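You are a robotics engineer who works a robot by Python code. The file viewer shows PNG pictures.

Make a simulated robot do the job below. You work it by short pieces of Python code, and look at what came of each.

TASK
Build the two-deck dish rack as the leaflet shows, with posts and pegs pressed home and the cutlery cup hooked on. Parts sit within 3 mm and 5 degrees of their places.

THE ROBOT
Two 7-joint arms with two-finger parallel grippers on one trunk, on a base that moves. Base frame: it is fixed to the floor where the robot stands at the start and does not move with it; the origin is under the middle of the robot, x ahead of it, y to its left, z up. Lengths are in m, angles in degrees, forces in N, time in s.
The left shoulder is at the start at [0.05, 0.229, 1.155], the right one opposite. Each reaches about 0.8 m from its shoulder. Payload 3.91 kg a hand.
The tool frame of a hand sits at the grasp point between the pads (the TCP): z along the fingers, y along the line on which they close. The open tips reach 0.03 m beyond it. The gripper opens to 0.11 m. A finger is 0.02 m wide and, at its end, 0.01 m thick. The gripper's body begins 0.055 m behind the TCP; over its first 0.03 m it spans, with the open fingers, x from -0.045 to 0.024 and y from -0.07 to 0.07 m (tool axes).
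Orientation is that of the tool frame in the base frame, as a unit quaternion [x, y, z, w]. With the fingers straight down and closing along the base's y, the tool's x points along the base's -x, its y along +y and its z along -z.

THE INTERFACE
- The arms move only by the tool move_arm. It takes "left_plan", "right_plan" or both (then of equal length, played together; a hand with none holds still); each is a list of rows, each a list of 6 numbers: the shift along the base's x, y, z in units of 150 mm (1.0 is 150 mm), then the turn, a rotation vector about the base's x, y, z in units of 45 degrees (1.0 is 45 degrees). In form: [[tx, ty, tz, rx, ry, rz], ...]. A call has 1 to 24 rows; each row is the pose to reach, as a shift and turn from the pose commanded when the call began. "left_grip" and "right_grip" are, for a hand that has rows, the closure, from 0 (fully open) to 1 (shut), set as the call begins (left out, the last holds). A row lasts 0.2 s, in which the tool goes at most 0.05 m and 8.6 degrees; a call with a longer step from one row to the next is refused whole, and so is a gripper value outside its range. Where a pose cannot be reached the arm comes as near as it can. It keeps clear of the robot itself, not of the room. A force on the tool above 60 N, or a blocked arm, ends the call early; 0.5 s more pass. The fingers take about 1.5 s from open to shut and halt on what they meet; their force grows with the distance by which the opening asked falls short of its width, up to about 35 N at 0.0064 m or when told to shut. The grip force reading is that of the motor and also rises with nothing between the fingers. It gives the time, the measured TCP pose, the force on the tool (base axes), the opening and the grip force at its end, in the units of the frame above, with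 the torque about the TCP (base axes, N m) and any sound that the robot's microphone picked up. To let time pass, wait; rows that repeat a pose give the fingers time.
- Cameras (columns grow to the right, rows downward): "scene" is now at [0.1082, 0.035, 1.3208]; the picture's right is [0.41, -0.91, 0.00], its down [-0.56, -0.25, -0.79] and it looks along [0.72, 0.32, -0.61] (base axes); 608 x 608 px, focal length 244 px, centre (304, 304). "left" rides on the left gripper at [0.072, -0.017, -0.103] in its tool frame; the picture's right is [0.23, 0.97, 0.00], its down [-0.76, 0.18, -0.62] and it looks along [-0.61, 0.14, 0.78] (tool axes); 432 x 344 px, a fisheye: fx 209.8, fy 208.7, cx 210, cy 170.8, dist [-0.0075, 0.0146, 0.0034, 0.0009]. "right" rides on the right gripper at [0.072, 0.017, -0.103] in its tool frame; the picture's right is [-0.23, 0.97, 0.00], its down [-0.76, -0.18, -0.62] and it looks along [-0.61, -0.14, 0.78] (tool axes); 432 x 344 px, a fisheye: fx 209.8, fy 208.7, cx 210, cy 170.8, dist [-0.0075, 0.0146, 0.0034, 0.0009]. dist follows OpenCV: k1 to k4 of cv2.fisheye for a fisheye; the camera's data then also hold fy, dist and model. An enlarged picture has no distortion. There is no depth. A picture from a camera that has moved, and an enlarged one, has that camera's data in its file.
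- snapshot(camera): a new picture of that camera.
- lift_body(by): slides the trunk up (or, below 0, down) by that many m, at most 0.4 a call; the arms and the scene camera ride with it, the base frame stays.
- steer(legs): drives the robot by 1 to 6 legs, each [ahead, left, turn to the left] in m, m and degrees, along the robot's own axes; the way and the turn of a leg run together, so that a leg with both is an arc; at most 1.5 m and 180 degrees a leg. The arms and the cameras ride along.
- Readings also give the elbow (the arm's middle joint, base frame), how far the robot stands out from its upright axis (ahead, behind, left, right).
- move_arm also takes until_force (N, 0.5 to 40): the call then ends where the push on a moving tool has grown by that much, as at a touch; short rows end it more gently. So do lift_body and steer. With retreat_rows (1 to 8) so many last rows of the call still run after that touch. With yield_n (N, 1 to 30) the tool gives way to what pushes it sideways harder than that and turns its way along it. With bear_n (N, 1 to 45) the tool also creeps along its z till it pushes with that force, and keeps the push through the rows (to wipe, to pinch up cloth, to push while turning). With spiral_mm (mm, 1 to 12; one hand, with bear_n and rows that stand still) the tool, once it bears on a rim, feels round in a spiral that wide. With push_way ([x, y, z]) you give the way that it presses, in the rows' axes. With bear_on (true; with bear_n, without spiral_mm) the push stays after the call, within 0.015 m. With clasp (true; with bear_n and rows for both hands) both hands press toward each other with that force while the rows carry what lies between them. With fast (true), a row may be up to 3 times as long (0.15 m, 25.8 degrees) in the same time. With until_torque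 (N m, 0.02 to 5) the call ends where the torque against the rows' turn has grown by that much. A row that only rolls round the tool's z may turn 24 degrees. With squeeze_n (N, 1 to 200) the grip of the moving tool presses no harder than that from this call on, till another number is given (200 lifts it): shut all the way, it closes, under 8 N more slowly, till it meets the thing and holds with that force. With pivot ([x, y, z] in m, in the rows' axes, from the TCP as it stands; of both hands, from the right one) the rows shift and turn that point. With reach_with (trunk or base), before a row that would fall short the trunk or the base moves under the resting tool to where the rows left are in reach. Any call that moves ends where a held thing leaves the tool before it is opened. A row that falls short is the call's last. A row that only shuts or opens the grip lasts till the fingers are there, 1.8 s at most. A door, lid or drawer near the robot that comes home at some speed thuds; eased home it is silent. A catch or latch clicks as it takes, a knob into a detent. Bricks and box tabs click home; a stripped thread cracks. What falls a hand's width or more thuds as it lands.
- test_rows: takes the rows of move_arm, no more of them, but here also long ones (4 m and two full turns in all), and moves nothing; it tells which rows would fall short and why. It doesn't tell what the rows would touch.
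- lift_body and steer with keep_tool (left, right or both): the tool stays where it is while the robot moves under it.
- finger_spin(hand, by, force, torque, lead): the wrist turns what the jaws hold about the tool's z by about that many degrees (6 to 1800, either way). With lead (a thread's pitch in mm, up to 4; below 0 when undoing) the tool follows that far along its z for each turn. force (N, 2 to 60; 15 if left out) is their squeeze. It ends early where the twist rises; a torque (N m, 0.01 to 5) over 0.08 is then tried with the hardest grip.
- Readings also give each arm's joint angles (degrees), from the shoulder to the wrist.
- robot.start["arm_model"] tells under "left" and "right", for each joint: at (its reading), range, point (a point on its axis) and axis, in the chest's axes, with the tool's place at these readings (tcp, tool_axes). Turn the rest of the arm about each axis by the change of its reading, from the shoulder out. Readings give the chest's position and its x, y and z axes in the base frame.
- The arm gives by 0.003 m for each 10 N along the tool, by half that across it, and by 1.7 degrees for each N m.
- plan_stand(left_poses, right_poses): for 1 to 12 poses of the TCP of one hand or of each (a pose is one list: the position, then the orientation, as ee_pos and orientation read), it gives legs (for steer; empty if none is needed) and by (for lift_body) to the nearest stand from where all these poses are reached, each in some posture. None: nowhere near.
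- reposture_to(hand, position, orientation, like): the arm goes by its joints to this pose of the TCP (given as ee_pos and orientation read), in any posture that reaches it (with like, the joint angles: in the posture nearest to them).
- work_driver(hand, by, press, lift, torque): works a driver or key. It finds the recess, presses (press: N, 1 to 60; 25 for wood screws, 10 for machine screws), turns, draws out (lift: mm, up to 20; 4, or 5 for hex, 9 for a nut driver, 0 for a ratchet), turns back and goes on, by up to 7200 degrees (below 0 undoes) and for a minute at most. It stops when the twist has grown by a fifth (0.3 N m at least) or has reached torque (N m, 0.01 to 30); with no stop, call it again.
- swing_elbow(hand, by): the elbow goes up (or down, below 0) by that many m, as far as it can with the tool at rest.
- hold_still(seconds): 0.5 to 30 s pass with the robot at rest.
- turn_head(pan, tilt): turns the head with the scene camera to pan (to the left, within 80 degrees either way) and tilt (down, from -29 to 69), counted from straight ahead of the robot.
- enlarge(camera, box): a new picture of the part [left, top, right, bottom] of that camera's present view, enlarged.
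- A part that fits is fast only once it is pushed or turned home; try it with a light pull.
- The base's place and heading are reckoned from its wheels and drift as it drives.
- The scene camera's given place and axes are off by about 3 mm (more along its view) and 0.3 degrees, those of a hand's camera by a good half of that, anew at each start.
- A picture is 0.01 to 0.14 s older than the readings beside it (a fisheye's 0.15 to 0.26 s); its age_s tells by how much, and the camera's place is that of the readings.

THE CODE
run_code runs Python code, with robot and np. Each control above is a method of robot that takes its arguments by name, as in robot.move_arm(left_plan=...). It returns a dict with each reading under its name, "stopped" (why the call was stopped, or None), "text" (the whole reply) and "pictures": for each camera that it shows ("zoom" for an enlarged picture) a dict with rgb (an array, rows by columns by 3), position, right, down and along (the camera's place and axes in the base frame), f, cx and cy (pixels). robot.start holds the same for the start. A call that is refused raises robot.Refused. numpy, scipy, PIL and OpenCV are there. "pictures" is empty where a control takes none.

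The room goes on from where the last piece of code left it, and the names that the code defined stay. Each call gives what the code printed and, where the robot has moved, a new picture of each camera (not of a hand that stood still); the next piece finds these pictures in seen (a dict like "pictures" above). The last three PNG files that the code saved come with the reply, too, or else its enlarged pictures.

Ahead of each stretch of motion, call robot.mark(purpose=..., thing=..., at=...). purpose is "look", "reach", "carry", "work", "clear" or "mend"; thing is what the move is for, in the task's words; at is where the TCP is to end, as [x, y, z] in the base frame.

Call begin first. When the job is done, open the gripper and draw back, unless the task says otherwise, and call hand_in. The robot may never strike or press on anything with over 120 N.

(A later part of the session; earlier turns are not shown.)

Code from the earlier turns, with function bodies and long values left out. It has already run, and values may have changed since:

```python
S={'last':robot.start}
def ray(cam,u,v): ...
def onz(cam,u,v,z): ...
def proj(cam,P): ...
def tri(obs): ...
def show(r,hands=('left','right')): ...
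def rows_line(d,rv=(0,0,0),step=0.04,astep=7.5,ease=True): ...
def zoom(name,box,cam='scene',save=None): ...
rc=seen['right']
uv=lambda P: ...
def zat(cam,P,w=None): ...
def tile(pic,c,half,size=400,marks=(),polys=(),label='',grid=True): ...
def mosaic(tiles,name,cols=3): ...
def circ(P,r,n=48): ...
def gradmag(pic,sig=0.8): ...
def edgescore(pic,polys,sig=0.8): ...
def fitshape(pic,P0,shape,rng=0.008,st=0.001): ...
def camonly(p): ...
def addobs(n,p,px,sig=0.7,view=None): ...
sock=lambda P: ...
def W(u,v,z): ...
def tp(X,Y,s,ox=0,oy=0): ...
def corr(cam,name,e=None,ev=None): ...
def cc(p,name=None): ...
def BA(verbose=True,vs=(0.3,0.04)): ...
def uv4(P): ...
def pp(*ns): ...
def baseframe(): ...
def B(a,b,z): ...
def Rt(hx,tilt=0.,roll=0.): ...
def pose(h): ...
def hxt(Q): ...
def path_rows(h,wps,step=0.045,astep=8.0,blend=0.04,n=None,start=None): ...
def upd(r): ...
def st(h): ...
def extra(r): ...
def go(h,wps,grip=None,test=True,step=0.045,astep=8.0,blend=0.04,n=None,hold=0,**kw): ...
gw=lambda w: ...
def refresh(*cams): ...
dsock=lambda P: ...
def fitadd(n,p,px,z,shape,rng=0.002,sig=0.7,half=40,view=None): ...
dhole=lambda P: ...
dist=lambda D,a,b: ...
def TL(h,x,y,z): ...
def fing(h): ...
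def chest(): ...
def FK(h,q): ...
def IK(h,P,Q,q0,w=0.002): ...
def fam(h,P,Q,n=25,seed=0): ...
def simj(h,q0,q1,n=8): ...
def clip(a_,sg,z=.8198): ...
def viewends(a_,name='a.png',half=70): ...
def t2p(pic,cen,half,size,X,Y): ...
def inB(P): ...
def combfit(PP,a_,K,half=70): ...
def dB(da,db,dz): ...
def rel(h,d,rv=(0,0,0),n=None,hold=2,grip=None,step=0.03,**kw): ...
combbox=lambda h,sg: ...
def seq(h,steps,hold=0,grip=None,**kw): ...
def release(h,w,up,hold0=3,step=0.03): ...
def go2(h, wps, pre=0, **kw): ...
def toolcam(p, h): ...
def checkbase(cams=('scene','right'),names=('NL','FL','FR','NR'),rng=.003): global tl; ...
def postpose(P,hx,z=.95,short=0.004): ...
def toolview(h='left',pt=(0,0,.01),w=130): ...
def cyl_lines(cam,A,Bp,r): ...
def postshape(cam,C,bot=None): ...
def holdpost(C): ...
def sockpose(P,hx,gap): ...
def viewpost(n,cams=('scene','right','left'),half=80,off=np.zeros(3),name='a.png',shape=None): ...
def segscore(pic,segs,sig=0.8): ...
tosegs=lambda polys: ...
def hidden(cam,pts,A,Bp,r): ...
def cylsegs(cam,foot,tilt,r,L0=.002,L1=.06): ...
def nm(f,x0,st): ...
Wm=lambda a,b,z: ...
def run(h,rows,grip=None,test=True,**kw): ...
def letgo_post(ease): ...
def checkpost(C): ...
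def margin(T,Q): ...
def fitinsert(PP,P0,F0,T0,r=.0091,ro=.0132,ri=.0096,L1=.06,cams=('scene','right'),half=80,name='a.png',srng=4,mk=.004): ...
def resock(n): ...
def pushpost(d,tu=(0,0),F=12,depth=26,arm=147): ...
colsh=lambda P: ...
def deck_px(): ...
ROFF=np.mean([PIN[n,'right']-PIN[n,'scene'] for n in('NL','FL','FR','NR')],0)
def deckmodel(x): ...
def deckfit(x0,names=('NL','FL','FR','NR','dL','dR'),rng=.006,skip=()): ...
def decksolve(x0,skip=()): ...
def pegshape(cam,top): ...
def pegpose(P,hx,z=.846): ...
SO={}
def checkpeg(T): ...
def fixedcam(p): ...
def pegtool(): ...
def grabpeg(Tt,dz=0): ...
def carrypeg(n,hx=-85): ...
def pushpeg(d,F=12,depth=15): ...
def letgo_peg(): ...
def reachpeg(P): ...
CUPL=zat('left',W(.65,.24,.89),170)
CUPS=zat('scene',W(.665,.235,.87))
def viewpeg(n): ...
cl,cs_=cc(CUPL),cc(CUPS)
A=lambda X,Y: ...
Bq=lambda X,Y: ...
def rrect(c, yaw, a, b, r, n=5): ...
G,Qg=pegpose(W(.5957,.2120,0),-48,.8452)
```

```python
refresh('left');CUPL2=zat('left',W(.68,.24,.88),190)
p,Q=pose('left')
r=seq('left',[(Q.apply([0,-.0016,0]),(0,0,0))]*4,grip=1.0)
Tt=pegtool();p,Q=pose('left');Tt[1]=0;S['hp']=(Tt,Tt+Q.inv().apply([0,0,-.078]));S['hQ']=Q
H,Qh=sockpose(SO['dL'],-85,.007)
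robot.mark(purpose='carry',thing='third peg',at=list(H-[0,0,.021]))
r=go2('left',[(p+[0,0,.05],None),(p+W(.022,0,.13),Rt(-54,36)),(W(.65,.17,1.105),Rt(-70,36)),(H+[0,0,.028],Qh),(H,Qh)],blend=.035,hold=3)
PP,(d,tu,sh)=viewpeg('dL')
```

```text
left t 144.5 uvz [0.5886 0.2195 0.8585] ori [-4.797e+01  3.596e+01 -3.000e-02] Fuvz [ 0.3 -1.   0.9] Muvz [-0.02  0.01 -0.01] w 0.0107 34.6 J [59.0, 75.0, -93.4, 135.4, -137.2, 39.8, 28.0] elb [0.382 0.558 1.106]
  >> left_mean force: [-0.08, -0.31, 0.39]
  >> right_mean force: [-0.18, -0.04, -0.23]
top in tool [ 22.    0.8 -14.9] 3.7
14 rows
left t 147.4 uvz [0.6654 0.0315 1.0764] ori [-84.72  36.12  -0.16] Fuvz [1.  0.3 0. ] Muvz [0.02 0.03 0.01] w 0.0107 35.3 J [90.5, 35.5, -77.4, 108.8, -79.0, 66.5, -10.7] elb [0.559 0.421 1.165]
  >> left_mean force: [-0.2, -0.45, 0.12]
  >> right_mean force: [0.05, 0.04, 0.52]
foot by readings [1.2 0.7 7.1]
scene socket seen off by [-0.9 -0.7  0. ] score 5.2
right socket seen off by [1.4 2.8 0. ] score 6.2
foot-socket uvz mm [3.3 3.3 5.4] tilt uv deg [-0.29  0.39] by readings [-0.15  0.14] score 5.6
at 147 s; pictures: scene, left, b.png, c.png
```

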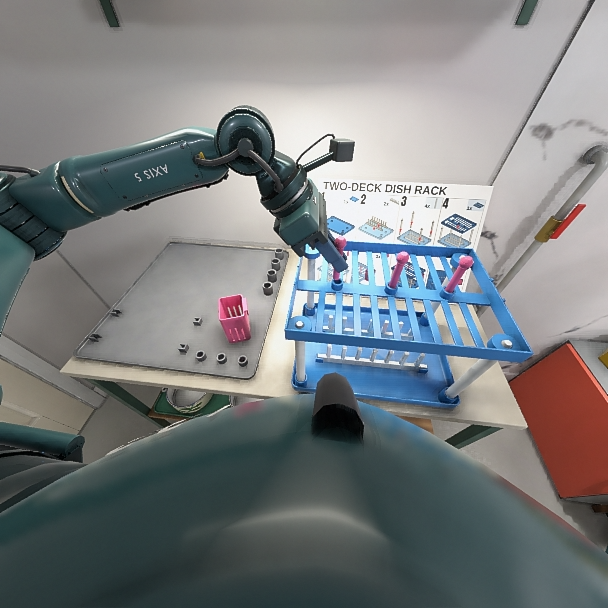

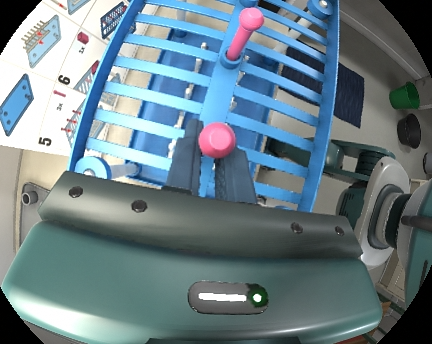

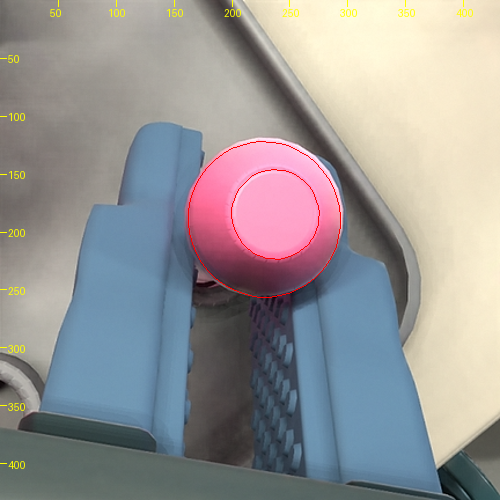

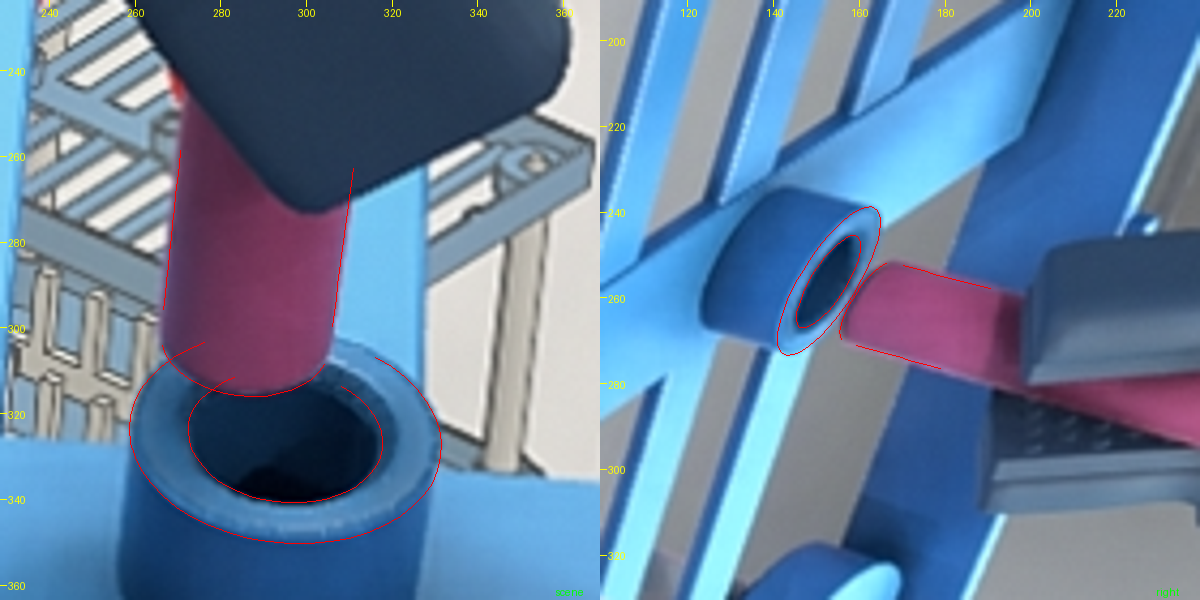

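```python
def pushpeg(d,F=12,depth=14):
    z0=pose('left')[0][2];S['zrim']=z0-d[2]/1000;tot=d[2]+depth
    zs=[0,1.5,3.5,6,9,12,15]+list(tot+np.array([-1.5,1.5,4.5,7.5,10.5]))
    robot.mark(purpose='work',thing='peg',at=list(pose('left')[0]-[0,0,tot/1000]))
    r=seq('left',[(Wm(-d[0],-d[1],-z),(0,0,0)) for z in zs],until_force=F)
    print('depth',round((S['zrim']-pose('left')[0][2])*1000,1));return r
r=pushpeg(d)
```

```text
left t 150.3 uvz [0.6618 0.0278 1.0567] ori [-8.497e+01  3.596e+01 -1.000e-02] Fuvz [-0.1  0.6  0.4] Muvz [ 0.03 -0.05  0.  ] w 0.0107 35.2 J [88.6, 35.2, -78.7, 109.9, -81.7, 64.8, -9.8] elb [0.563 0.421 1.157]
  >> heard: snap
  >> stopped in row 12 (left hand): the force on the tool changed by as much as was asked; the commanded pose now lies on the row's line, as far along as the tool got
depth 14.3
at 150 s; pictures: scene, left
```

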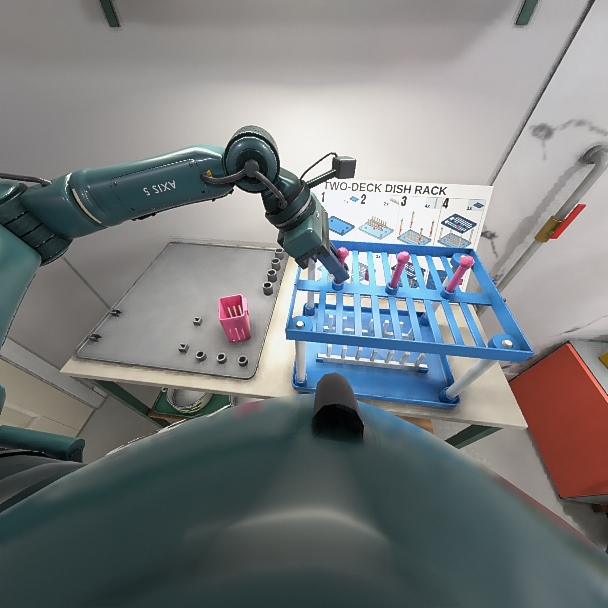

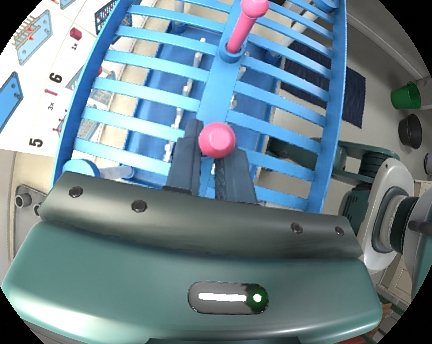

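```python
refresh()
RS=zat('scene',W(.665,-.243,1.018));RR=zat('right',W(.665,-.243,1.012));CS=zat('scene',W(.69,.23,.885));CR=zat('right',W(.69,.23,.885))
mosaic([tile(RS,(304,304),250,800),tile(RR,(216,216),200,800),tile(CS,proj(cc(CS),W(.69,.24,.885)),120,800),tile(CUPL2,(216,216),216,800)],'a.png',2)
mosaic([tile(CR,proj(cc(CR),W(.69,.23,.885)),130,700)],'b.png',1)
```

```text
at 150 s; pictures: a.png, b.png
```

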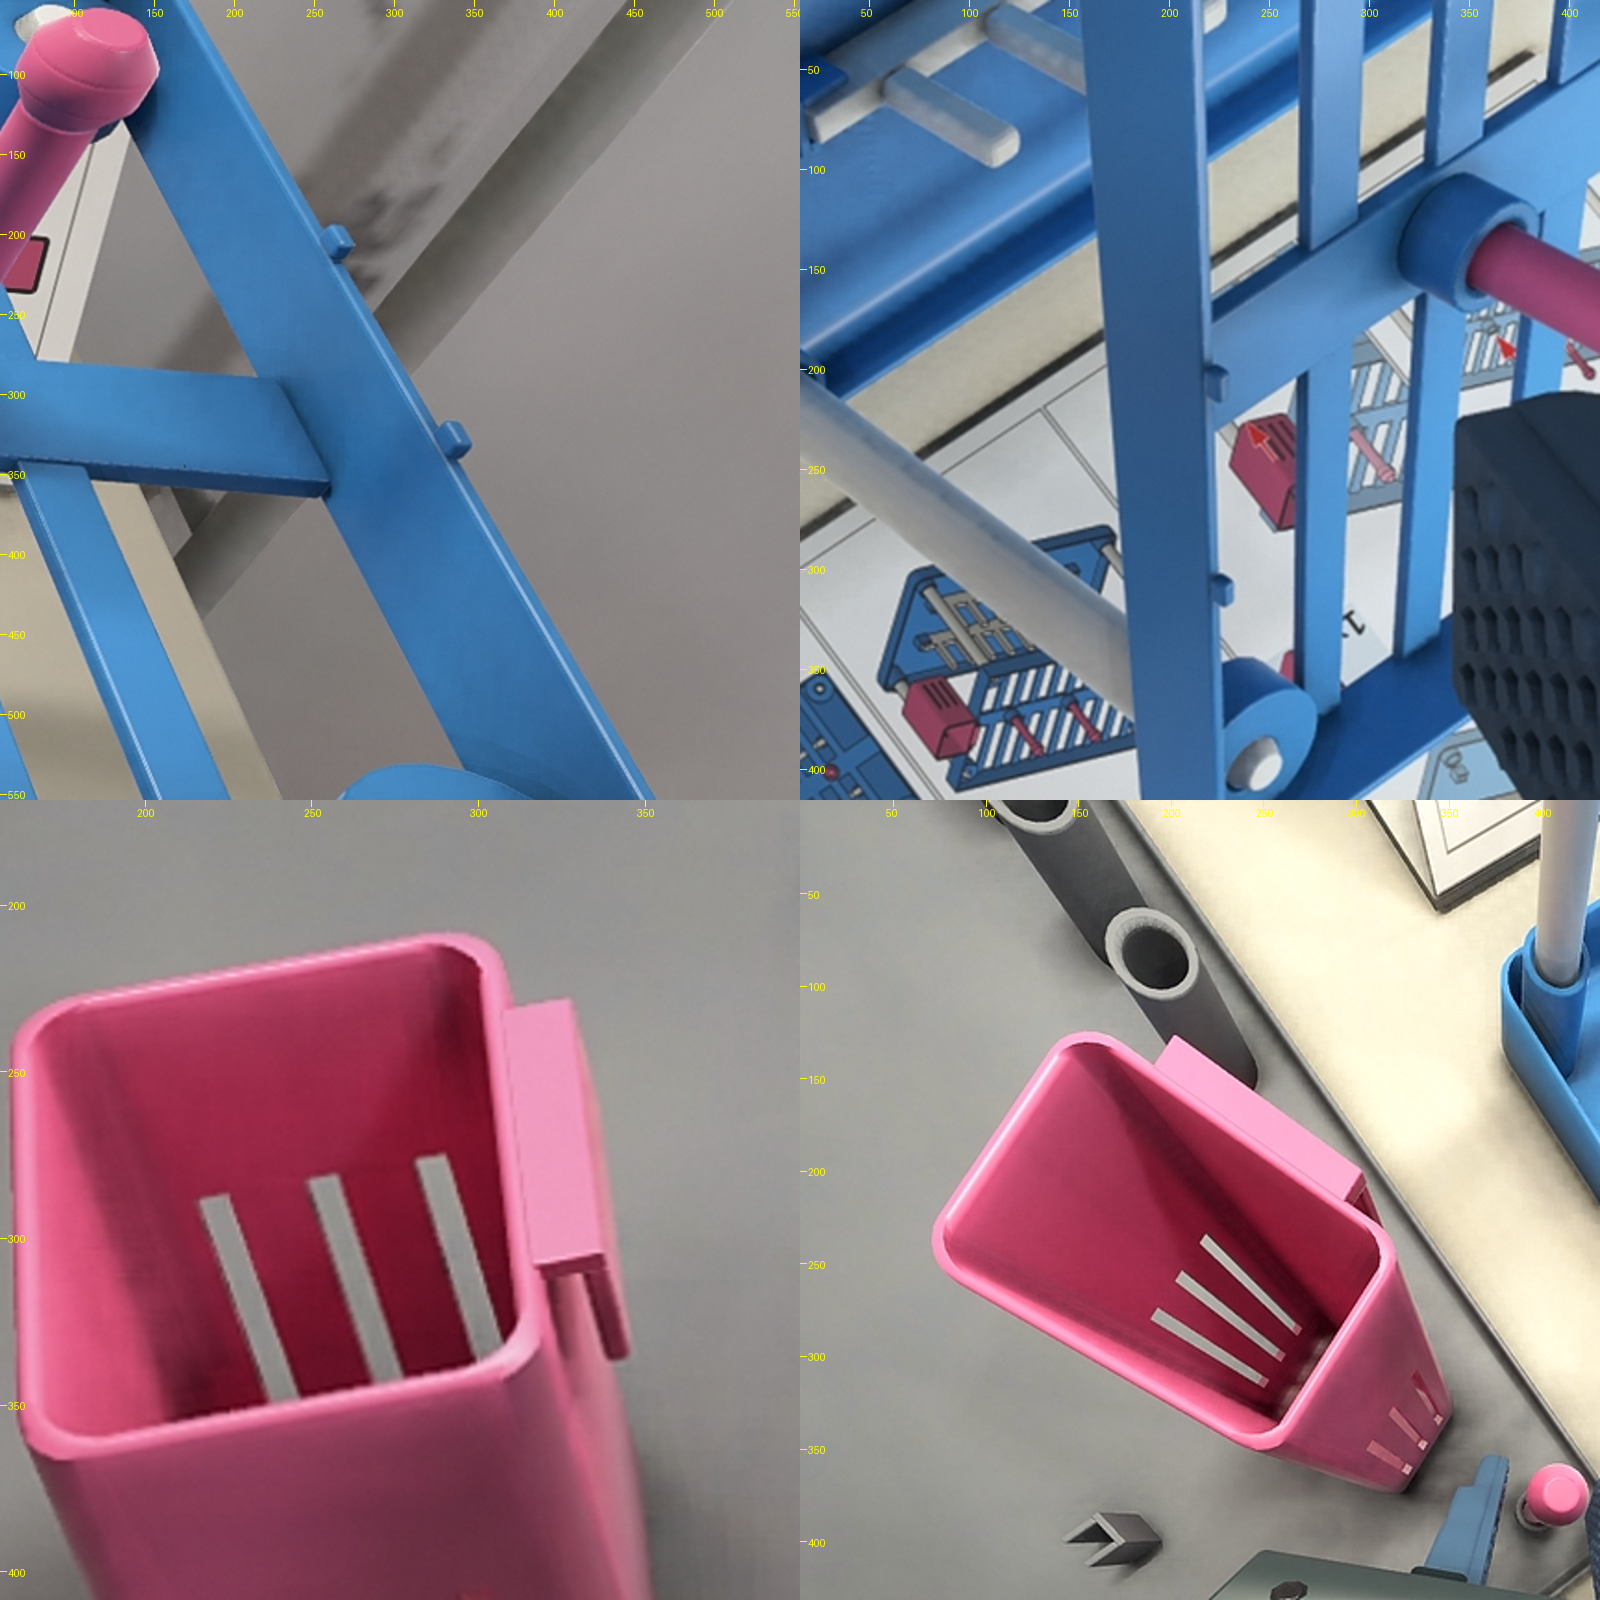

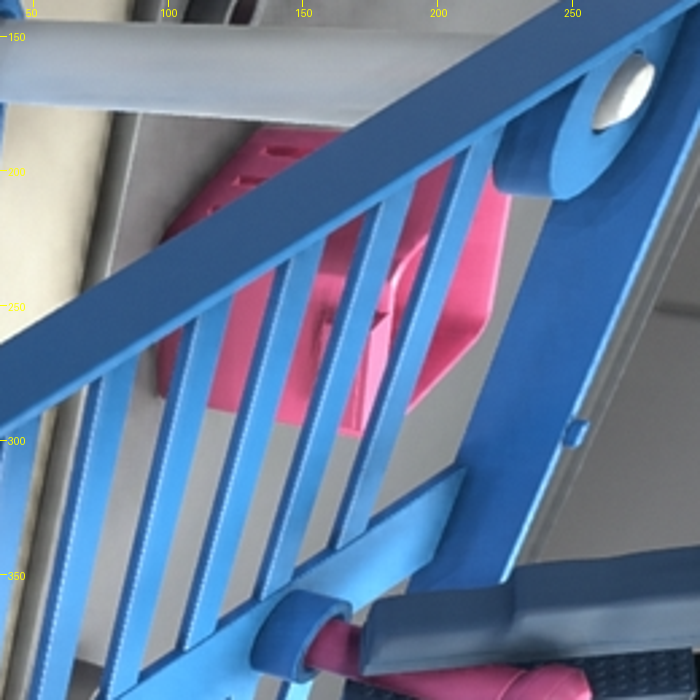

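```python
c1,c2=cc(CS),cc(CUPL2);A=lambda X,Y:t2p(CS,proj(c1,W(.69,.24,.885)),120,800,X,Y);Bq=lambda X,Y:t2p(CUPL2,(216,216),216,800,X,Y)
HK={}
for n,a_,b_ in[('fo',(571,998),(1175,1035)),('no',(607,1253),(1363,1173)),('ni',(538,1264),(1343,1201)),('fi',(504,1010),(1153,1066))]:
    HK[n],e=tri([(c1,*A(*a_)),(c2,*Bq(*b_))]);print(n,uv4(HK[n]),e)
zt=np.mean([v[2] for v in HK.values()])
o_,d_=ray(c1,*A(629,1354));t_=((HK['no']-o_)[:2]@d_[:2])/(d_[:2]@d_[:2]);lip=o_+t_*d_;print('lip bottom',uv4(lip),uv4(onz(c1,*A(610,1360),lip[2])))
def fcup(x,sig): 
    sh=rrect(W(x[0]/1000,x[1]/1000,x[2]/1000),x[3],x[4]/1000,x[5]/1000,.0045)
    return -np.mean([edgescore(c,[sh],sig) for c in(c1,c2)])
x=nm(lambda x:fcup(x,2.0),[681.5,250,897,-69.5,25,30],[1,1,1,1,1,1]).x;x=nm(lambda x:fcup(x,1.0),x,[.4]*6).x;print('cup inner',x.round(2));XC=x
sh=rrect(W(*x[:3]/1000),x[3],x[4]/1000,x[5]/1000,.0045)
mosaic([tile(CS,proj(c1,W(.69,.24,.885)),120,600,polys=[proj(c1,sh)]),tile(CUPL2,(160,230),150,600,polys=[proj(c2,sh)])],'a.png',2)
c3,c4=cc(RS),cc(RR);c4['position']=c4['position']-ROFF
A3=lambda X,Y:t2p(RS,(304,304),250,800,X,Y);A4=lambda X,Y:t2p(RR,(216,216),200,800,X,Y)
BUMP={}
for n,a_,b_ in[('far',(343,236),(1226,590)),('near',(460,434),(1221,384))]:
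    BUMP[n],e=tri([(c3,*A3(*a_)),(c4,*A4(*b_))]);print(n,uv4(BUMP[n]),e)
for z in(1.021,1.023):
    print(z,[uv4(onz(c3,*A3(*q),z)) for q in[(186,0),(655,800),(645,800)]],[uv4(onz(c4,*A4(*q),z)) for q in[(1202,0),(1226,800),(1192,0)]])
```

```text
fo [0.7114 0.2239 0.8994] [0.4, 0.4]
no [0.6754 0.2094 0.898 ] [0.3, 0.3]
ni [0.673  0.2165 0.898 ] [0.3, 0.3]
fi [0.7085 0.2309 0.8996] [0.5, 0.5]
lip bottom [0.6752 0.2099 0.8802] [0.674  0.2118 0.8802]
cup inner [680.13 249.18 899.66 -68.86  25.11  31.84]
far [ 0.6895 -0.243   1.0287] [0.0, 0.0]
near [ 0.6415 -0.2434  1.0287] [0.1, 0.1]
1.021 [array([ 0.7693, -0.2468,  1.021 ]), array([ 0.7808, -0.3403,  1.021 ]), array([ 0.7806, -0.3383,  1.021 ])] [array([ 0.5786, -0.2389,  1.021 ]), array([ 0.581 , -0.2344,  1.021 ]), array([ 0.5777, -0.2407,  1.021 ])]
1.023 [array([ 0.7663, -0.2448,  1.023 ]), array([ 0.7778, -0.3376,  1.023 ]), array([ 0.7776, -0.3357,  1.023 ])] [array([ 0.577 , -0.2406,  1.023 ]), array([ 0.5794, -0.2361,  1.023 ]), array([ 0.5761, -0.2424,  1.023 ])]
at 150 s; pictures: a.png
```

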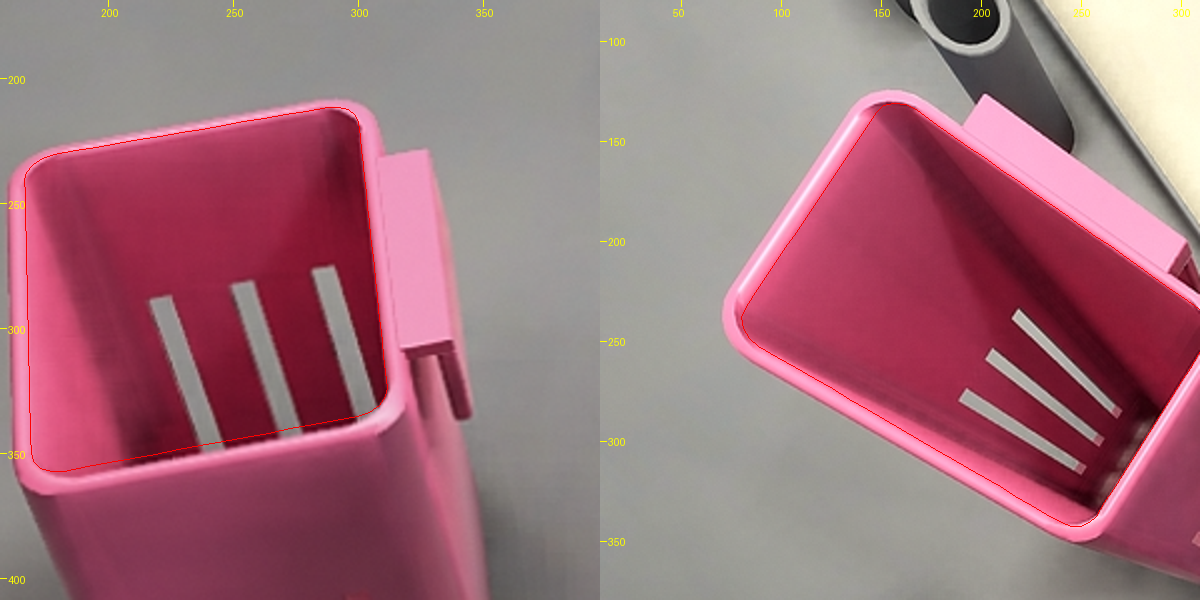

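```python
for px in[(0,130),(40,168),(80,205)]: print('counter edge',uv(onz(rc,*px,.9)),uv(onz(rc,*px,1.0)))
for px in[(46,144),(73,205),(197,190)]: pass
print('cabinet foot',uv(onz(rc,156,145,0)),uv(onz(rc,197,190,0)),'counter foot',uv(onz(rc,136,121,0)))
CUPC=W(XC[0]/1000,XC[1]/1000,.899);hy=XC[3]
q0=[90,35,-80,110,-90,90,0]
qq,e=IK('left',CUPC+[0,0,.004],Rt(hy),q0,w=.01);print('pick',qq.round(0),round(e,1),uv(FK('left',qq)[2][3]))
for s_ in(.12,.15,.18):
    for nm_,T,Q in[('place',W(.6655,-.273+s_,1.033),Rt(90.5)),('hover',W(.6655,-.29+s_,1.15),Rt(90.5)),('mid',W(.58,-.1+s_,1.15),Rt(40))]:
        qq,e=IK('left',T,Q,[100,-5,-85,80,-90,95,150],w=.01);print(s_,nm_,qq.round(0),round(e,1),uv(FK('left',qq)[2][3])-[0,s_,0])
```

```text
counter edge [-0.05  -0.828  0.9  ] [ 0.001 -0.672  1.   ]
counter edge [ 0.097 -0.816  0.9  ] [ 0.102 -0.664  1.   ]
counter edge [ 0.242 -0.82   0.9  ] [ 0.201 -0.667  1.   ]
cabinet foot [ 0.542 -1.04   0.   ] [ 1.049 -1.039  0.   ] counter foot [ 0.321 -1.033  0.   ]
pick [ 80.  52. -89. 108. -98.  85. -11.] 0.0 [0.503 0.49  1.121]
0.12 place [ 97. -20. -85.  54. -87.  96. 166.] 0.0 [0.573 0.011 1.192]
0.12 hover [116. -23. -90.  44. -66.  96. 161.] 13.5 [ 5.410e-01 -1.000e-03  1.279e+00]
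0.12 mid [104.  12. -71. 101. -71. 108. 136.] 0.0 [0.591 0.183 1.24 ]
0.15 place [ 96. -14. -85.  63. -86.  96. 169.] 0.0 [0.587 0.015 1.192]
0.15 hover [109. -22. -78.  46. -81. 106. 162.] 0.0 [ 0.555 -0.024  1.254]
0.15 mid [104.  17. -70. 106. -70. 109. 135.] 0.0 [0.586 0.182 1.236]
0.18 place [ 96.  -7. -85.  71. -86.  96. 171.] 0.0 [0.596 0.018 1.192]
0.18 hover [108. -14. -78.  56. -79. 106. 165.] 0.0 [ 0.571 -0.018  1.254]
0.18 mid [103.  23. -69. 109. -69. 110. 134.] 0.0 [0.579 0.181 1.233]
at 150 s; pictures: none, as the robot has not moved
```

```python
r=letgo_peg()
hd=W(np.cos(np.radians(hy)),np.sin(np.radians(hy)),0)
Gc=CUPC+hd*.0038+[0,0,.015];Qc=Rt(hy-90)
robot.mark(purpose='reach',thing='cutlery cup',at=list(Gc))
r=go2('left',[(W(.675,.16,1.10),Rt(-110,22)),(Gc+[0,0,.13],Rt(hy-85,3)),(Gc+[0,0,.06],Qc),(Gc+[0,0,.025],Qc)],blend=.035,hold=3,grip=gw(.088))
def cupcam():
    refresh('left');p=zat('left',TL('left',0,0,.03),210);fc=fixedcam(p);pp_,Q=pose('left')
    fw=dict(fc);fw['position']=pp_+Q.apply(fc['position'])
    for k in('right','down','along'): fw[k]=Q.apply(fc[k])
    return p,fw
def cupshape(x):
    c=W(x[0]/1000,x[1]/1000,x[2]/1000);y=np.radians(x[3]);h=W(np.cos(y),np.sin(y),0);s=W(-np.sin(y),np.cos(y),0)
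    hook=np.array([c+h*a+s*b for a,b in[(.0275,-.0197),(.0352,-.0197),(.0352,.0197),(.0275,.0197)]])
    return [rrect(c,x[3],.0251,.0318,.0045),np.concatenate([np.linspace(a,b,6) for a,b in zip(hook[:-1],hook[1:])])]
def cupfit(x0):
    p,fw=cupcam();f=lambda x,sig:-edgescore(fw,cupshape(x)[:1],sig)
    x=min([np.array(x0)+[a,b,0,0] for a in range(-4,5) for b in range(-4,5)],key=lambda x:f(x,2.))
    x=nm(lambda x:f(x,1.5),x,[.7]*4).x;x=nm(lambda x:f(x,.9),x,[.3]*4).x
    mosaic([tile(p,(216,216),216,700,polys=[proj(fw,q) for q in cupshape(x)+fing('left')])],'a.png',1);print('cup',x.round(2));return x
xc=cupfit(XC[:4])
```

```text
left t 152.4 uvz [0.6596 0.058  1.0972] ori [-8.497e+01  3.596e+01 -1.000e-02] Fuvz [-0.1 -0.7  0.7] Muvz [0.02 0.02 0.01] w 0.0357 0.2 J [91.6, 39.6, -74.6, 110.8, -75.7, 69.5, -11.9] elb [0.549 0.441 1.17 ]
16 rows
left t 155.8 uvz [0.6798 0.2446 0.9388] ori [-158.65    0.18    0.19] Fuvz [0.1 0.3 0.4] Muvz [0.04 0.03 0.  ] w 0.0881 0.0 J [81.6, 51.4, -84.7, 108.5, -95.2, 90.7, -100.8] elb [0.504 0.49  1.131]
  >> left_mean force: [0.3, 0.3, 0.02]
  >> right_mean force: [0.14, 0.17, -0.03]
cup [679.07 247.78 900.09 -68.57]
at 156 s; pictures: scene, left, a.png
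```

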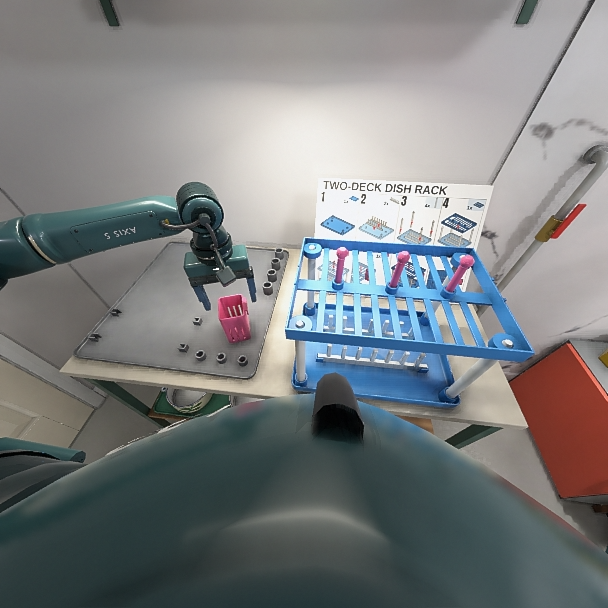

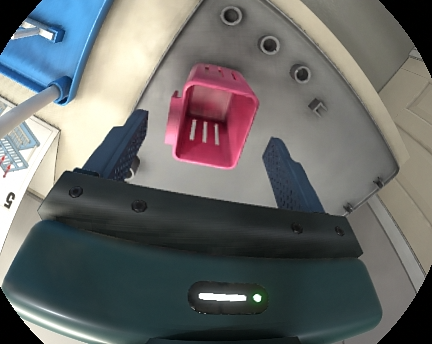

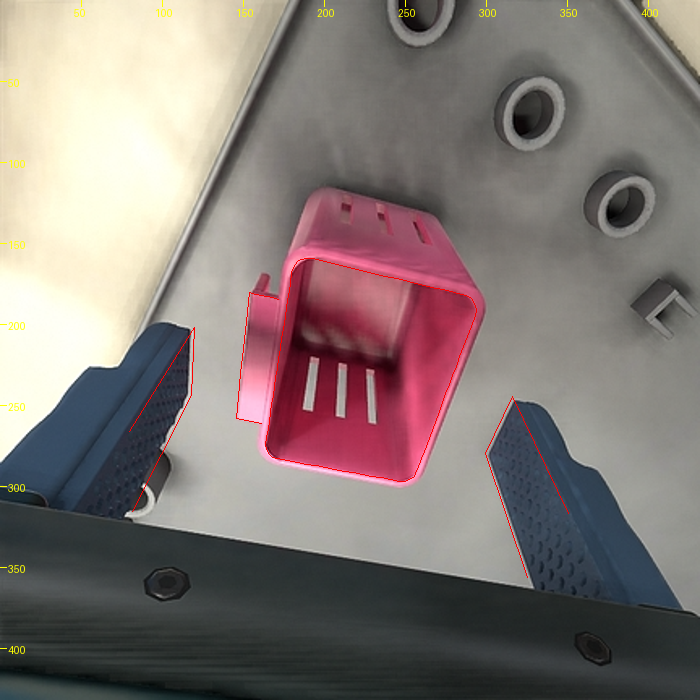

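```python
r=seq('left',[(Wm(.7,-.3,-z),(0,0,0)) for z in(12,21,23.5)],grip=gw(.078))
r=seq('left',[((0,0,0),(0,0,0))],grip=1.0)
xc=cupfit(xc)
p,Q=pose('left');y_=np.radians(xc[3]);S['cup']=(Q.inv().apply(W(*xc[:3]/1000)-p),Q.inv().apply(W(np.cos(y_),np.sin(y_),0)),Q.inv().apply([0,0,1.]));print([np.round(v,4) for v in S['cup']])
```

```text
left t 156.8 uvz [0.6802 0.2441 0.917 ] ori [-1.5923e+02  7.0000e-02  1.5000e-01] Fuvz [ 0.2 -0.5 -0.4] Muvz [-0.05  0.03 -0.02] w 0.0782 0.1 J [79.2, 51.0, -85.8, 107.7, -97.6, 88.2, -101.5] elb [0.505 0.489 1.122]
left t 157.9 uvz [0.6801 0.2442 0.917 ] ori [-1.5865e+02  7.0000e-02  1.5000e-01] Fuvz [-0.2 -0.3  0.6] Muvz [ 0.04 -0.01 -0.01] w 0.0624 34.1 J [79.2, 51.0, -85.8, 107.7, -97.6, 88.2, -101.1] elb [0.505 0.489 1.122]
  >> left_mean force: [-0.26, -0.06, 0.07]
  >> right_mean force: [0.1, 0.07, -0.13]
cup [677.49 247.49 902.77 -68.82]
[array([0.0013, 0.004 , 0.0142]), array([ 0.0029, -1.    , -0.0026]), array([ 0.0012,  0.0026, -1.    ])]
at 158 s; pictures: scene, left, a.png
```

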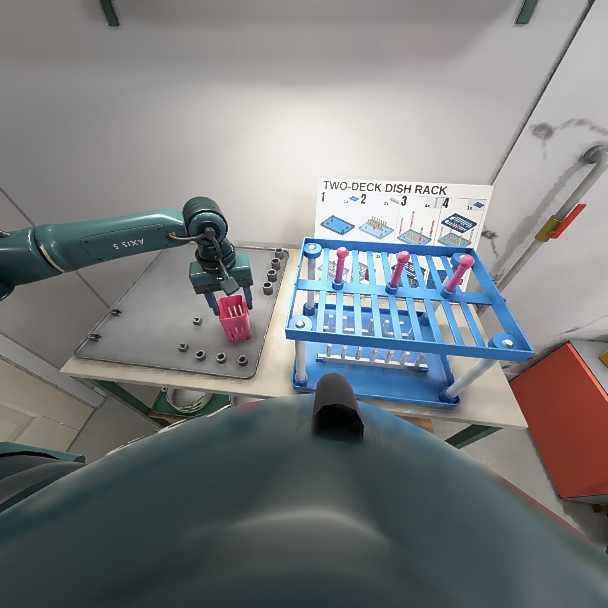

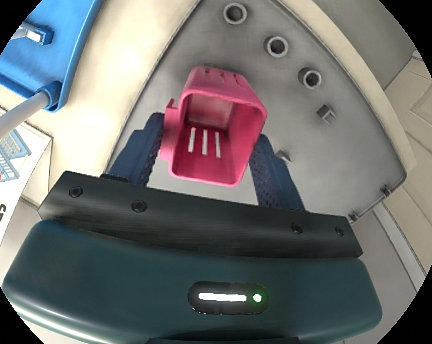

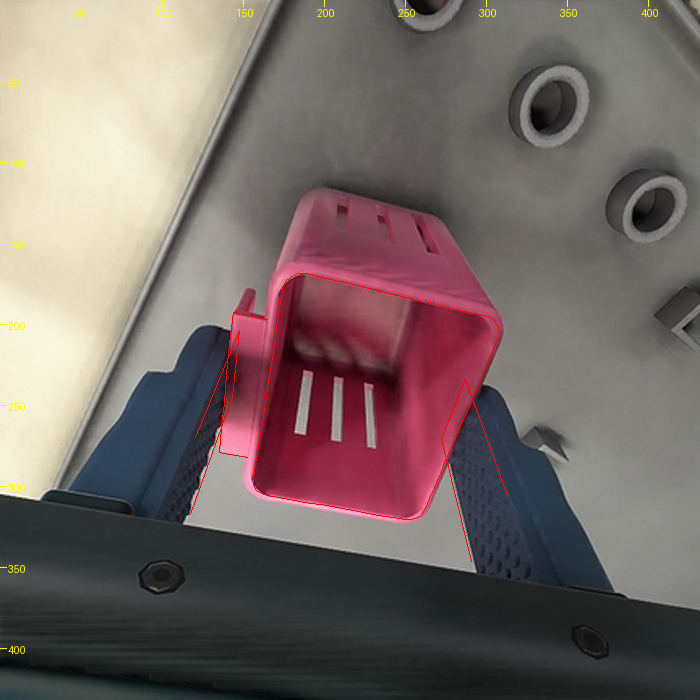

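```python
p,Q=pose('left')
robot.mark(purpose='carry',thing='cutlery cup',at=list(W(.6655,-.27,1.043)))
r=go2('left',[(p+[0,0,.04],None),(W(.64,.24,1.08),Rt(-115)),(W(.585,.215,1.165),Rt(-70))],blend=.03)
r=robot.steer(legs=[[-0.003,-0.17,0.0]]);upd(r);print(r['text'])
```

```text
14 rows
left t 161.1 uvz [0.5851 0.2154 1.163 ] ori [-70.44  -0.15  -0.31] Fuvz [-0.3  0.6 -0.8] Muvz [ 0.01 -0.   -0.01] w 0.0624 35.2 J [116.1, 49.5, -80.9, 116.6, -61.0, 107.3, 3.6] elb [0.49  0.482 1.256]
t: 163.3
left_ee_pos: [0.5339, 0.2305, 1.1625]
left_orientation: [0.901, -0.434, 0.0, -0.002]
left_force: [-0.9, -0.5, -0.3]
left_moment: [-0.02, 0.01, 0.02]
left_gripper_width: 0.0624
left_gripper_force: 35.0
left_joint angles: [116.1, 49.6, -80.9, 116.5, -61.0, 107.4, 3.3]
left_elbow: [0.3598, 0.4514, 1.2553]
right_ee_pos: [0.65, -0.4026, 1.1804]
right_orientation: [-0.112, 0.952, 0.268, 0.095]
right_force: [0.0, -0.3, -0.5]
right_moment: [-0.01, 0.01, 0.01]
right_gripper_width: 0.1102
right_gripper_force: 0.1
right_joint angles: [102.2, 108.1, -62.4, 107.8, -51.9, 106.7, -159.7]
right_elbow: [0.3987, -0.5641, 1.1496]
trunk travel left (down, up): [-0.378, 0.125]
robot x, y, heading: [0.2682, -0.0493, 17.9]
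stands out: [0.409, 0.295, 0.515, 0.593]
chest position: [0.2651, -0.0527, 1.1585]
chest axes: [[0.9515, 0.3077, 0.0], [-0.3077, 0.9515, -0.0007], [-0.0002, 0.0006, 1.0]]
head pan, tilt: [8.1, 48.0]
stops so far: 1
at 163 s; pictures: scene, right, left
```

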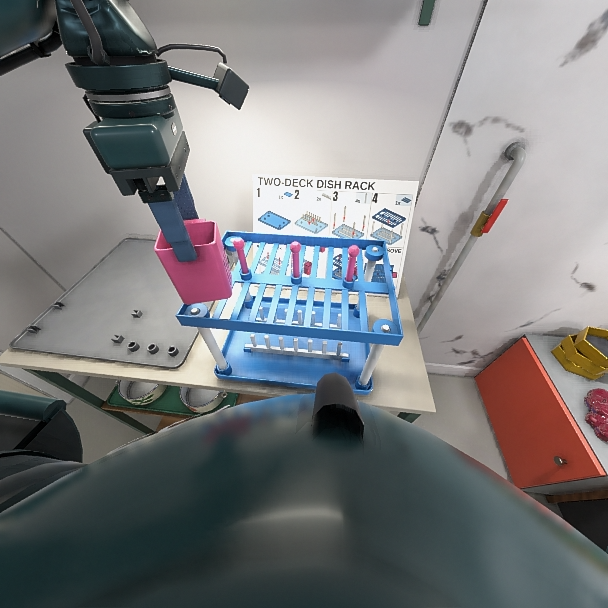

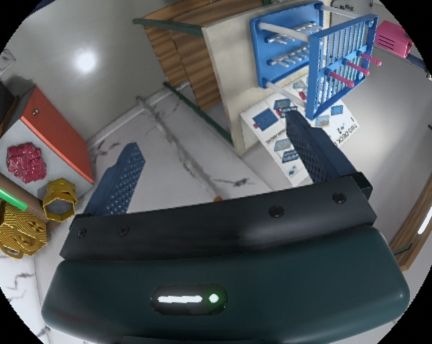

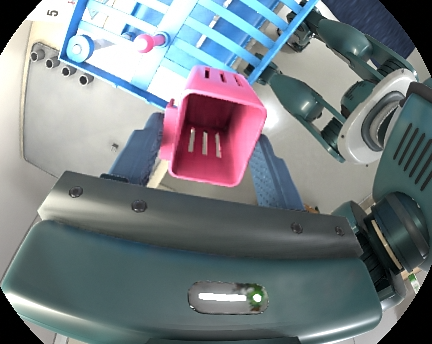

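```python
refresh()
RS=zat('scene',W(.665,-.243,1.018));RR=zat('right',W(.665,-.243,1.012));c3,c4=cc(RS),cc(RR)
rimpts=lambda z=1.0255:np.array([W(.6655+a,-.2432+a*np.radians(.5),z) for a in(-.117,.117)])
mosaic([tile(RS,(304,304),300,900,marks=[proj(c3,b) for b in BUMP.values()],polys=[proj(c3,rimpts())]),tile(RR,(216,216),210,900,marks=[proj(c4,b) for b in BUMP.values()],polys=[proj(c4,rimpts())])],'a.png',2)
```

```text
at 163 s; pictures: a.png
```

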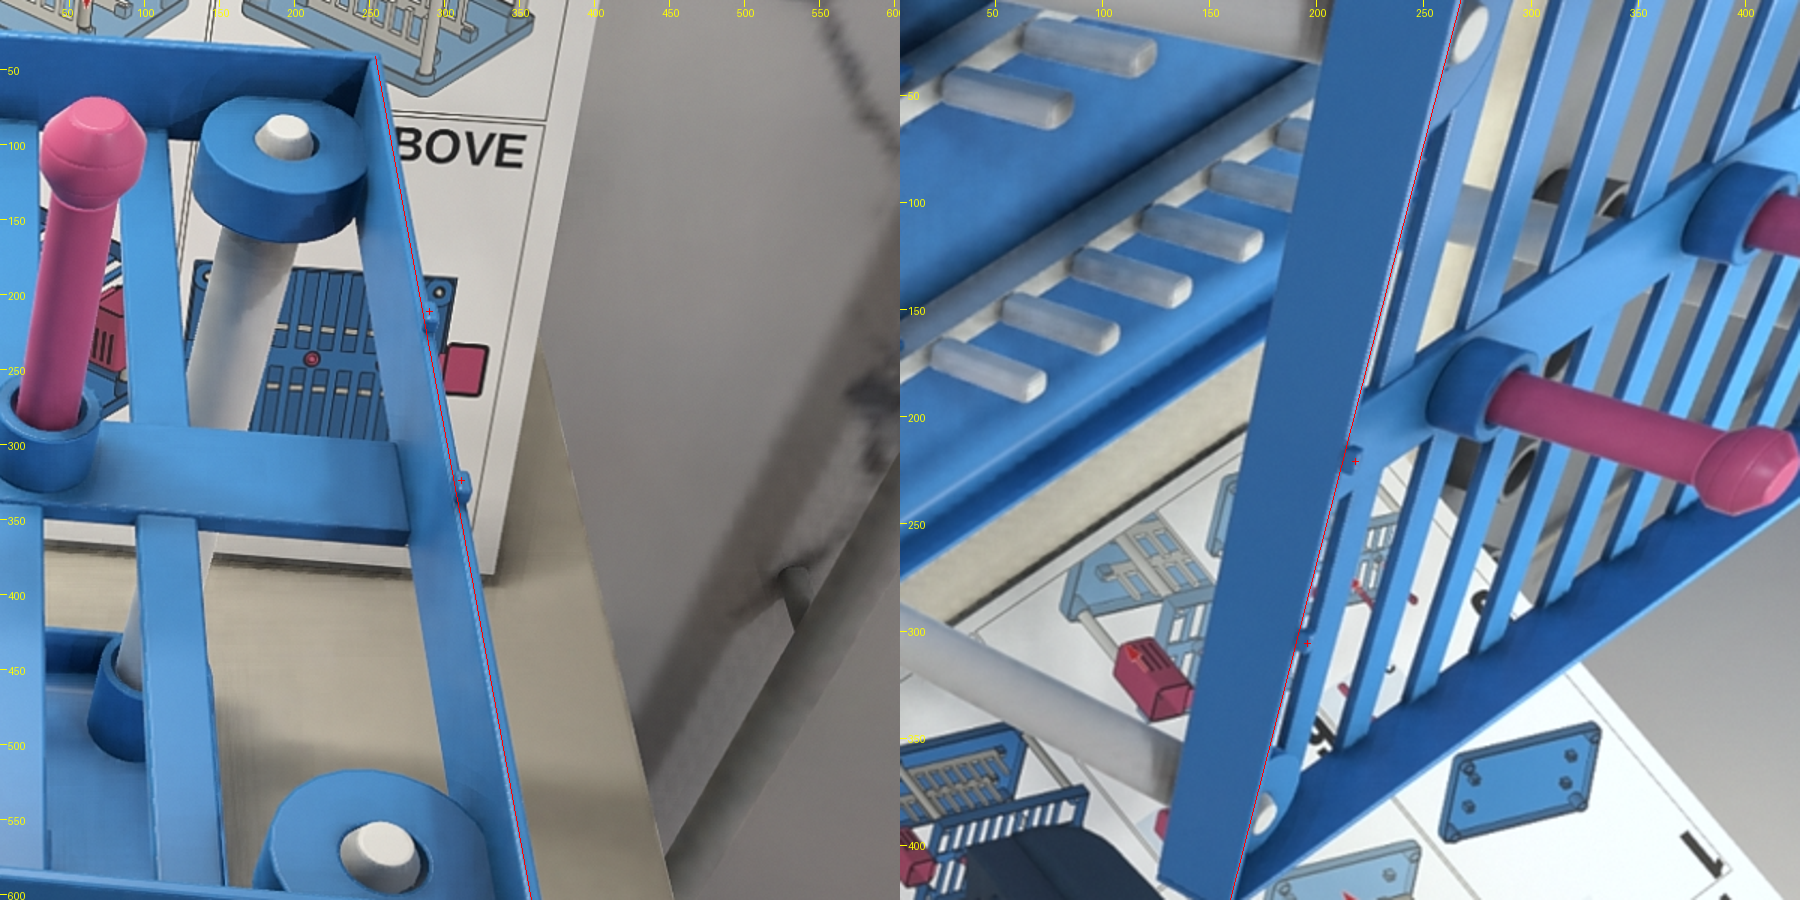

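```python
Qf=Rt(.5,.07,-.15)
cupT=W(.6655,-.2433-.0302-.005,1.0525);H=cupT-Qf.apply(S['cup'][0]);print(uv4(H),uv4(Qf.apply(S['cup'][1])),uv4(Qf.apply(S['cup'][2])))
r=go2('left',[(W(.588,-.20,1.165),Rt(-12)),(W(.63,-.297,1.165),Qf),(W(.6655,-.29,1.11),Qf),(H,Qf)],blend=.035,hold=3)
refresh()
def cupnow():
    p,Q=pose('left');c=p+Q.apply(S['cup'][0]);h=uv4(Q.apply(S['cup'][1]));return np.r_[uv4(c)*1000,np.degrees(np.arctan2(h[1],h[0]))]
def viewcup(name='a.png'):
    x=cupnow();print('cup by readings',x.round(1));P=W(.6655,-.25,1.04);out={};tl=[]
    for cam in('scene','right','left'):
        q=zat(cam,P,None if cam!='left' else 150);c=cc(q);out[cam]=q
        tl.append(tile(q,proj(c,P),150 if cam!='left' else 210,800,marks=[proj(c,b) for b in BUMP.values()],polys=[proj(c,s) for s in cupshape(x)]))
    mosaic(tl,name,2);return out
CP=viewcup()
```

```text
[ 0.6642 -0.2745  1.0667] [-5.8e-03  1.0e+00 -1.0e-04] [-0.e+00  1.e-04  1.e+00]
17 rows
left t 166.8 uvz [ 0.6636 -0.2739  1.0667] ori [0.34 0.21 0.15] Fuvz [-0.1  0.4 -0.9] Muvz [-0.01  0.03  0.  ] w 0.0624 34.7 J [114.3, -10.4, -103.5, 66.9, -61.1, 83.7, 74.4] elb [0.564 0.009 1.277]
  >> left_mean force: [0.1, -0.26, -0.61]
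  >> right_mean force: [0.16, 0.09, 0.02]
cup by readings [ 664.9 -277.9 1052.5   90.2]
at 167 s; pictures: scene, left, a.png
```

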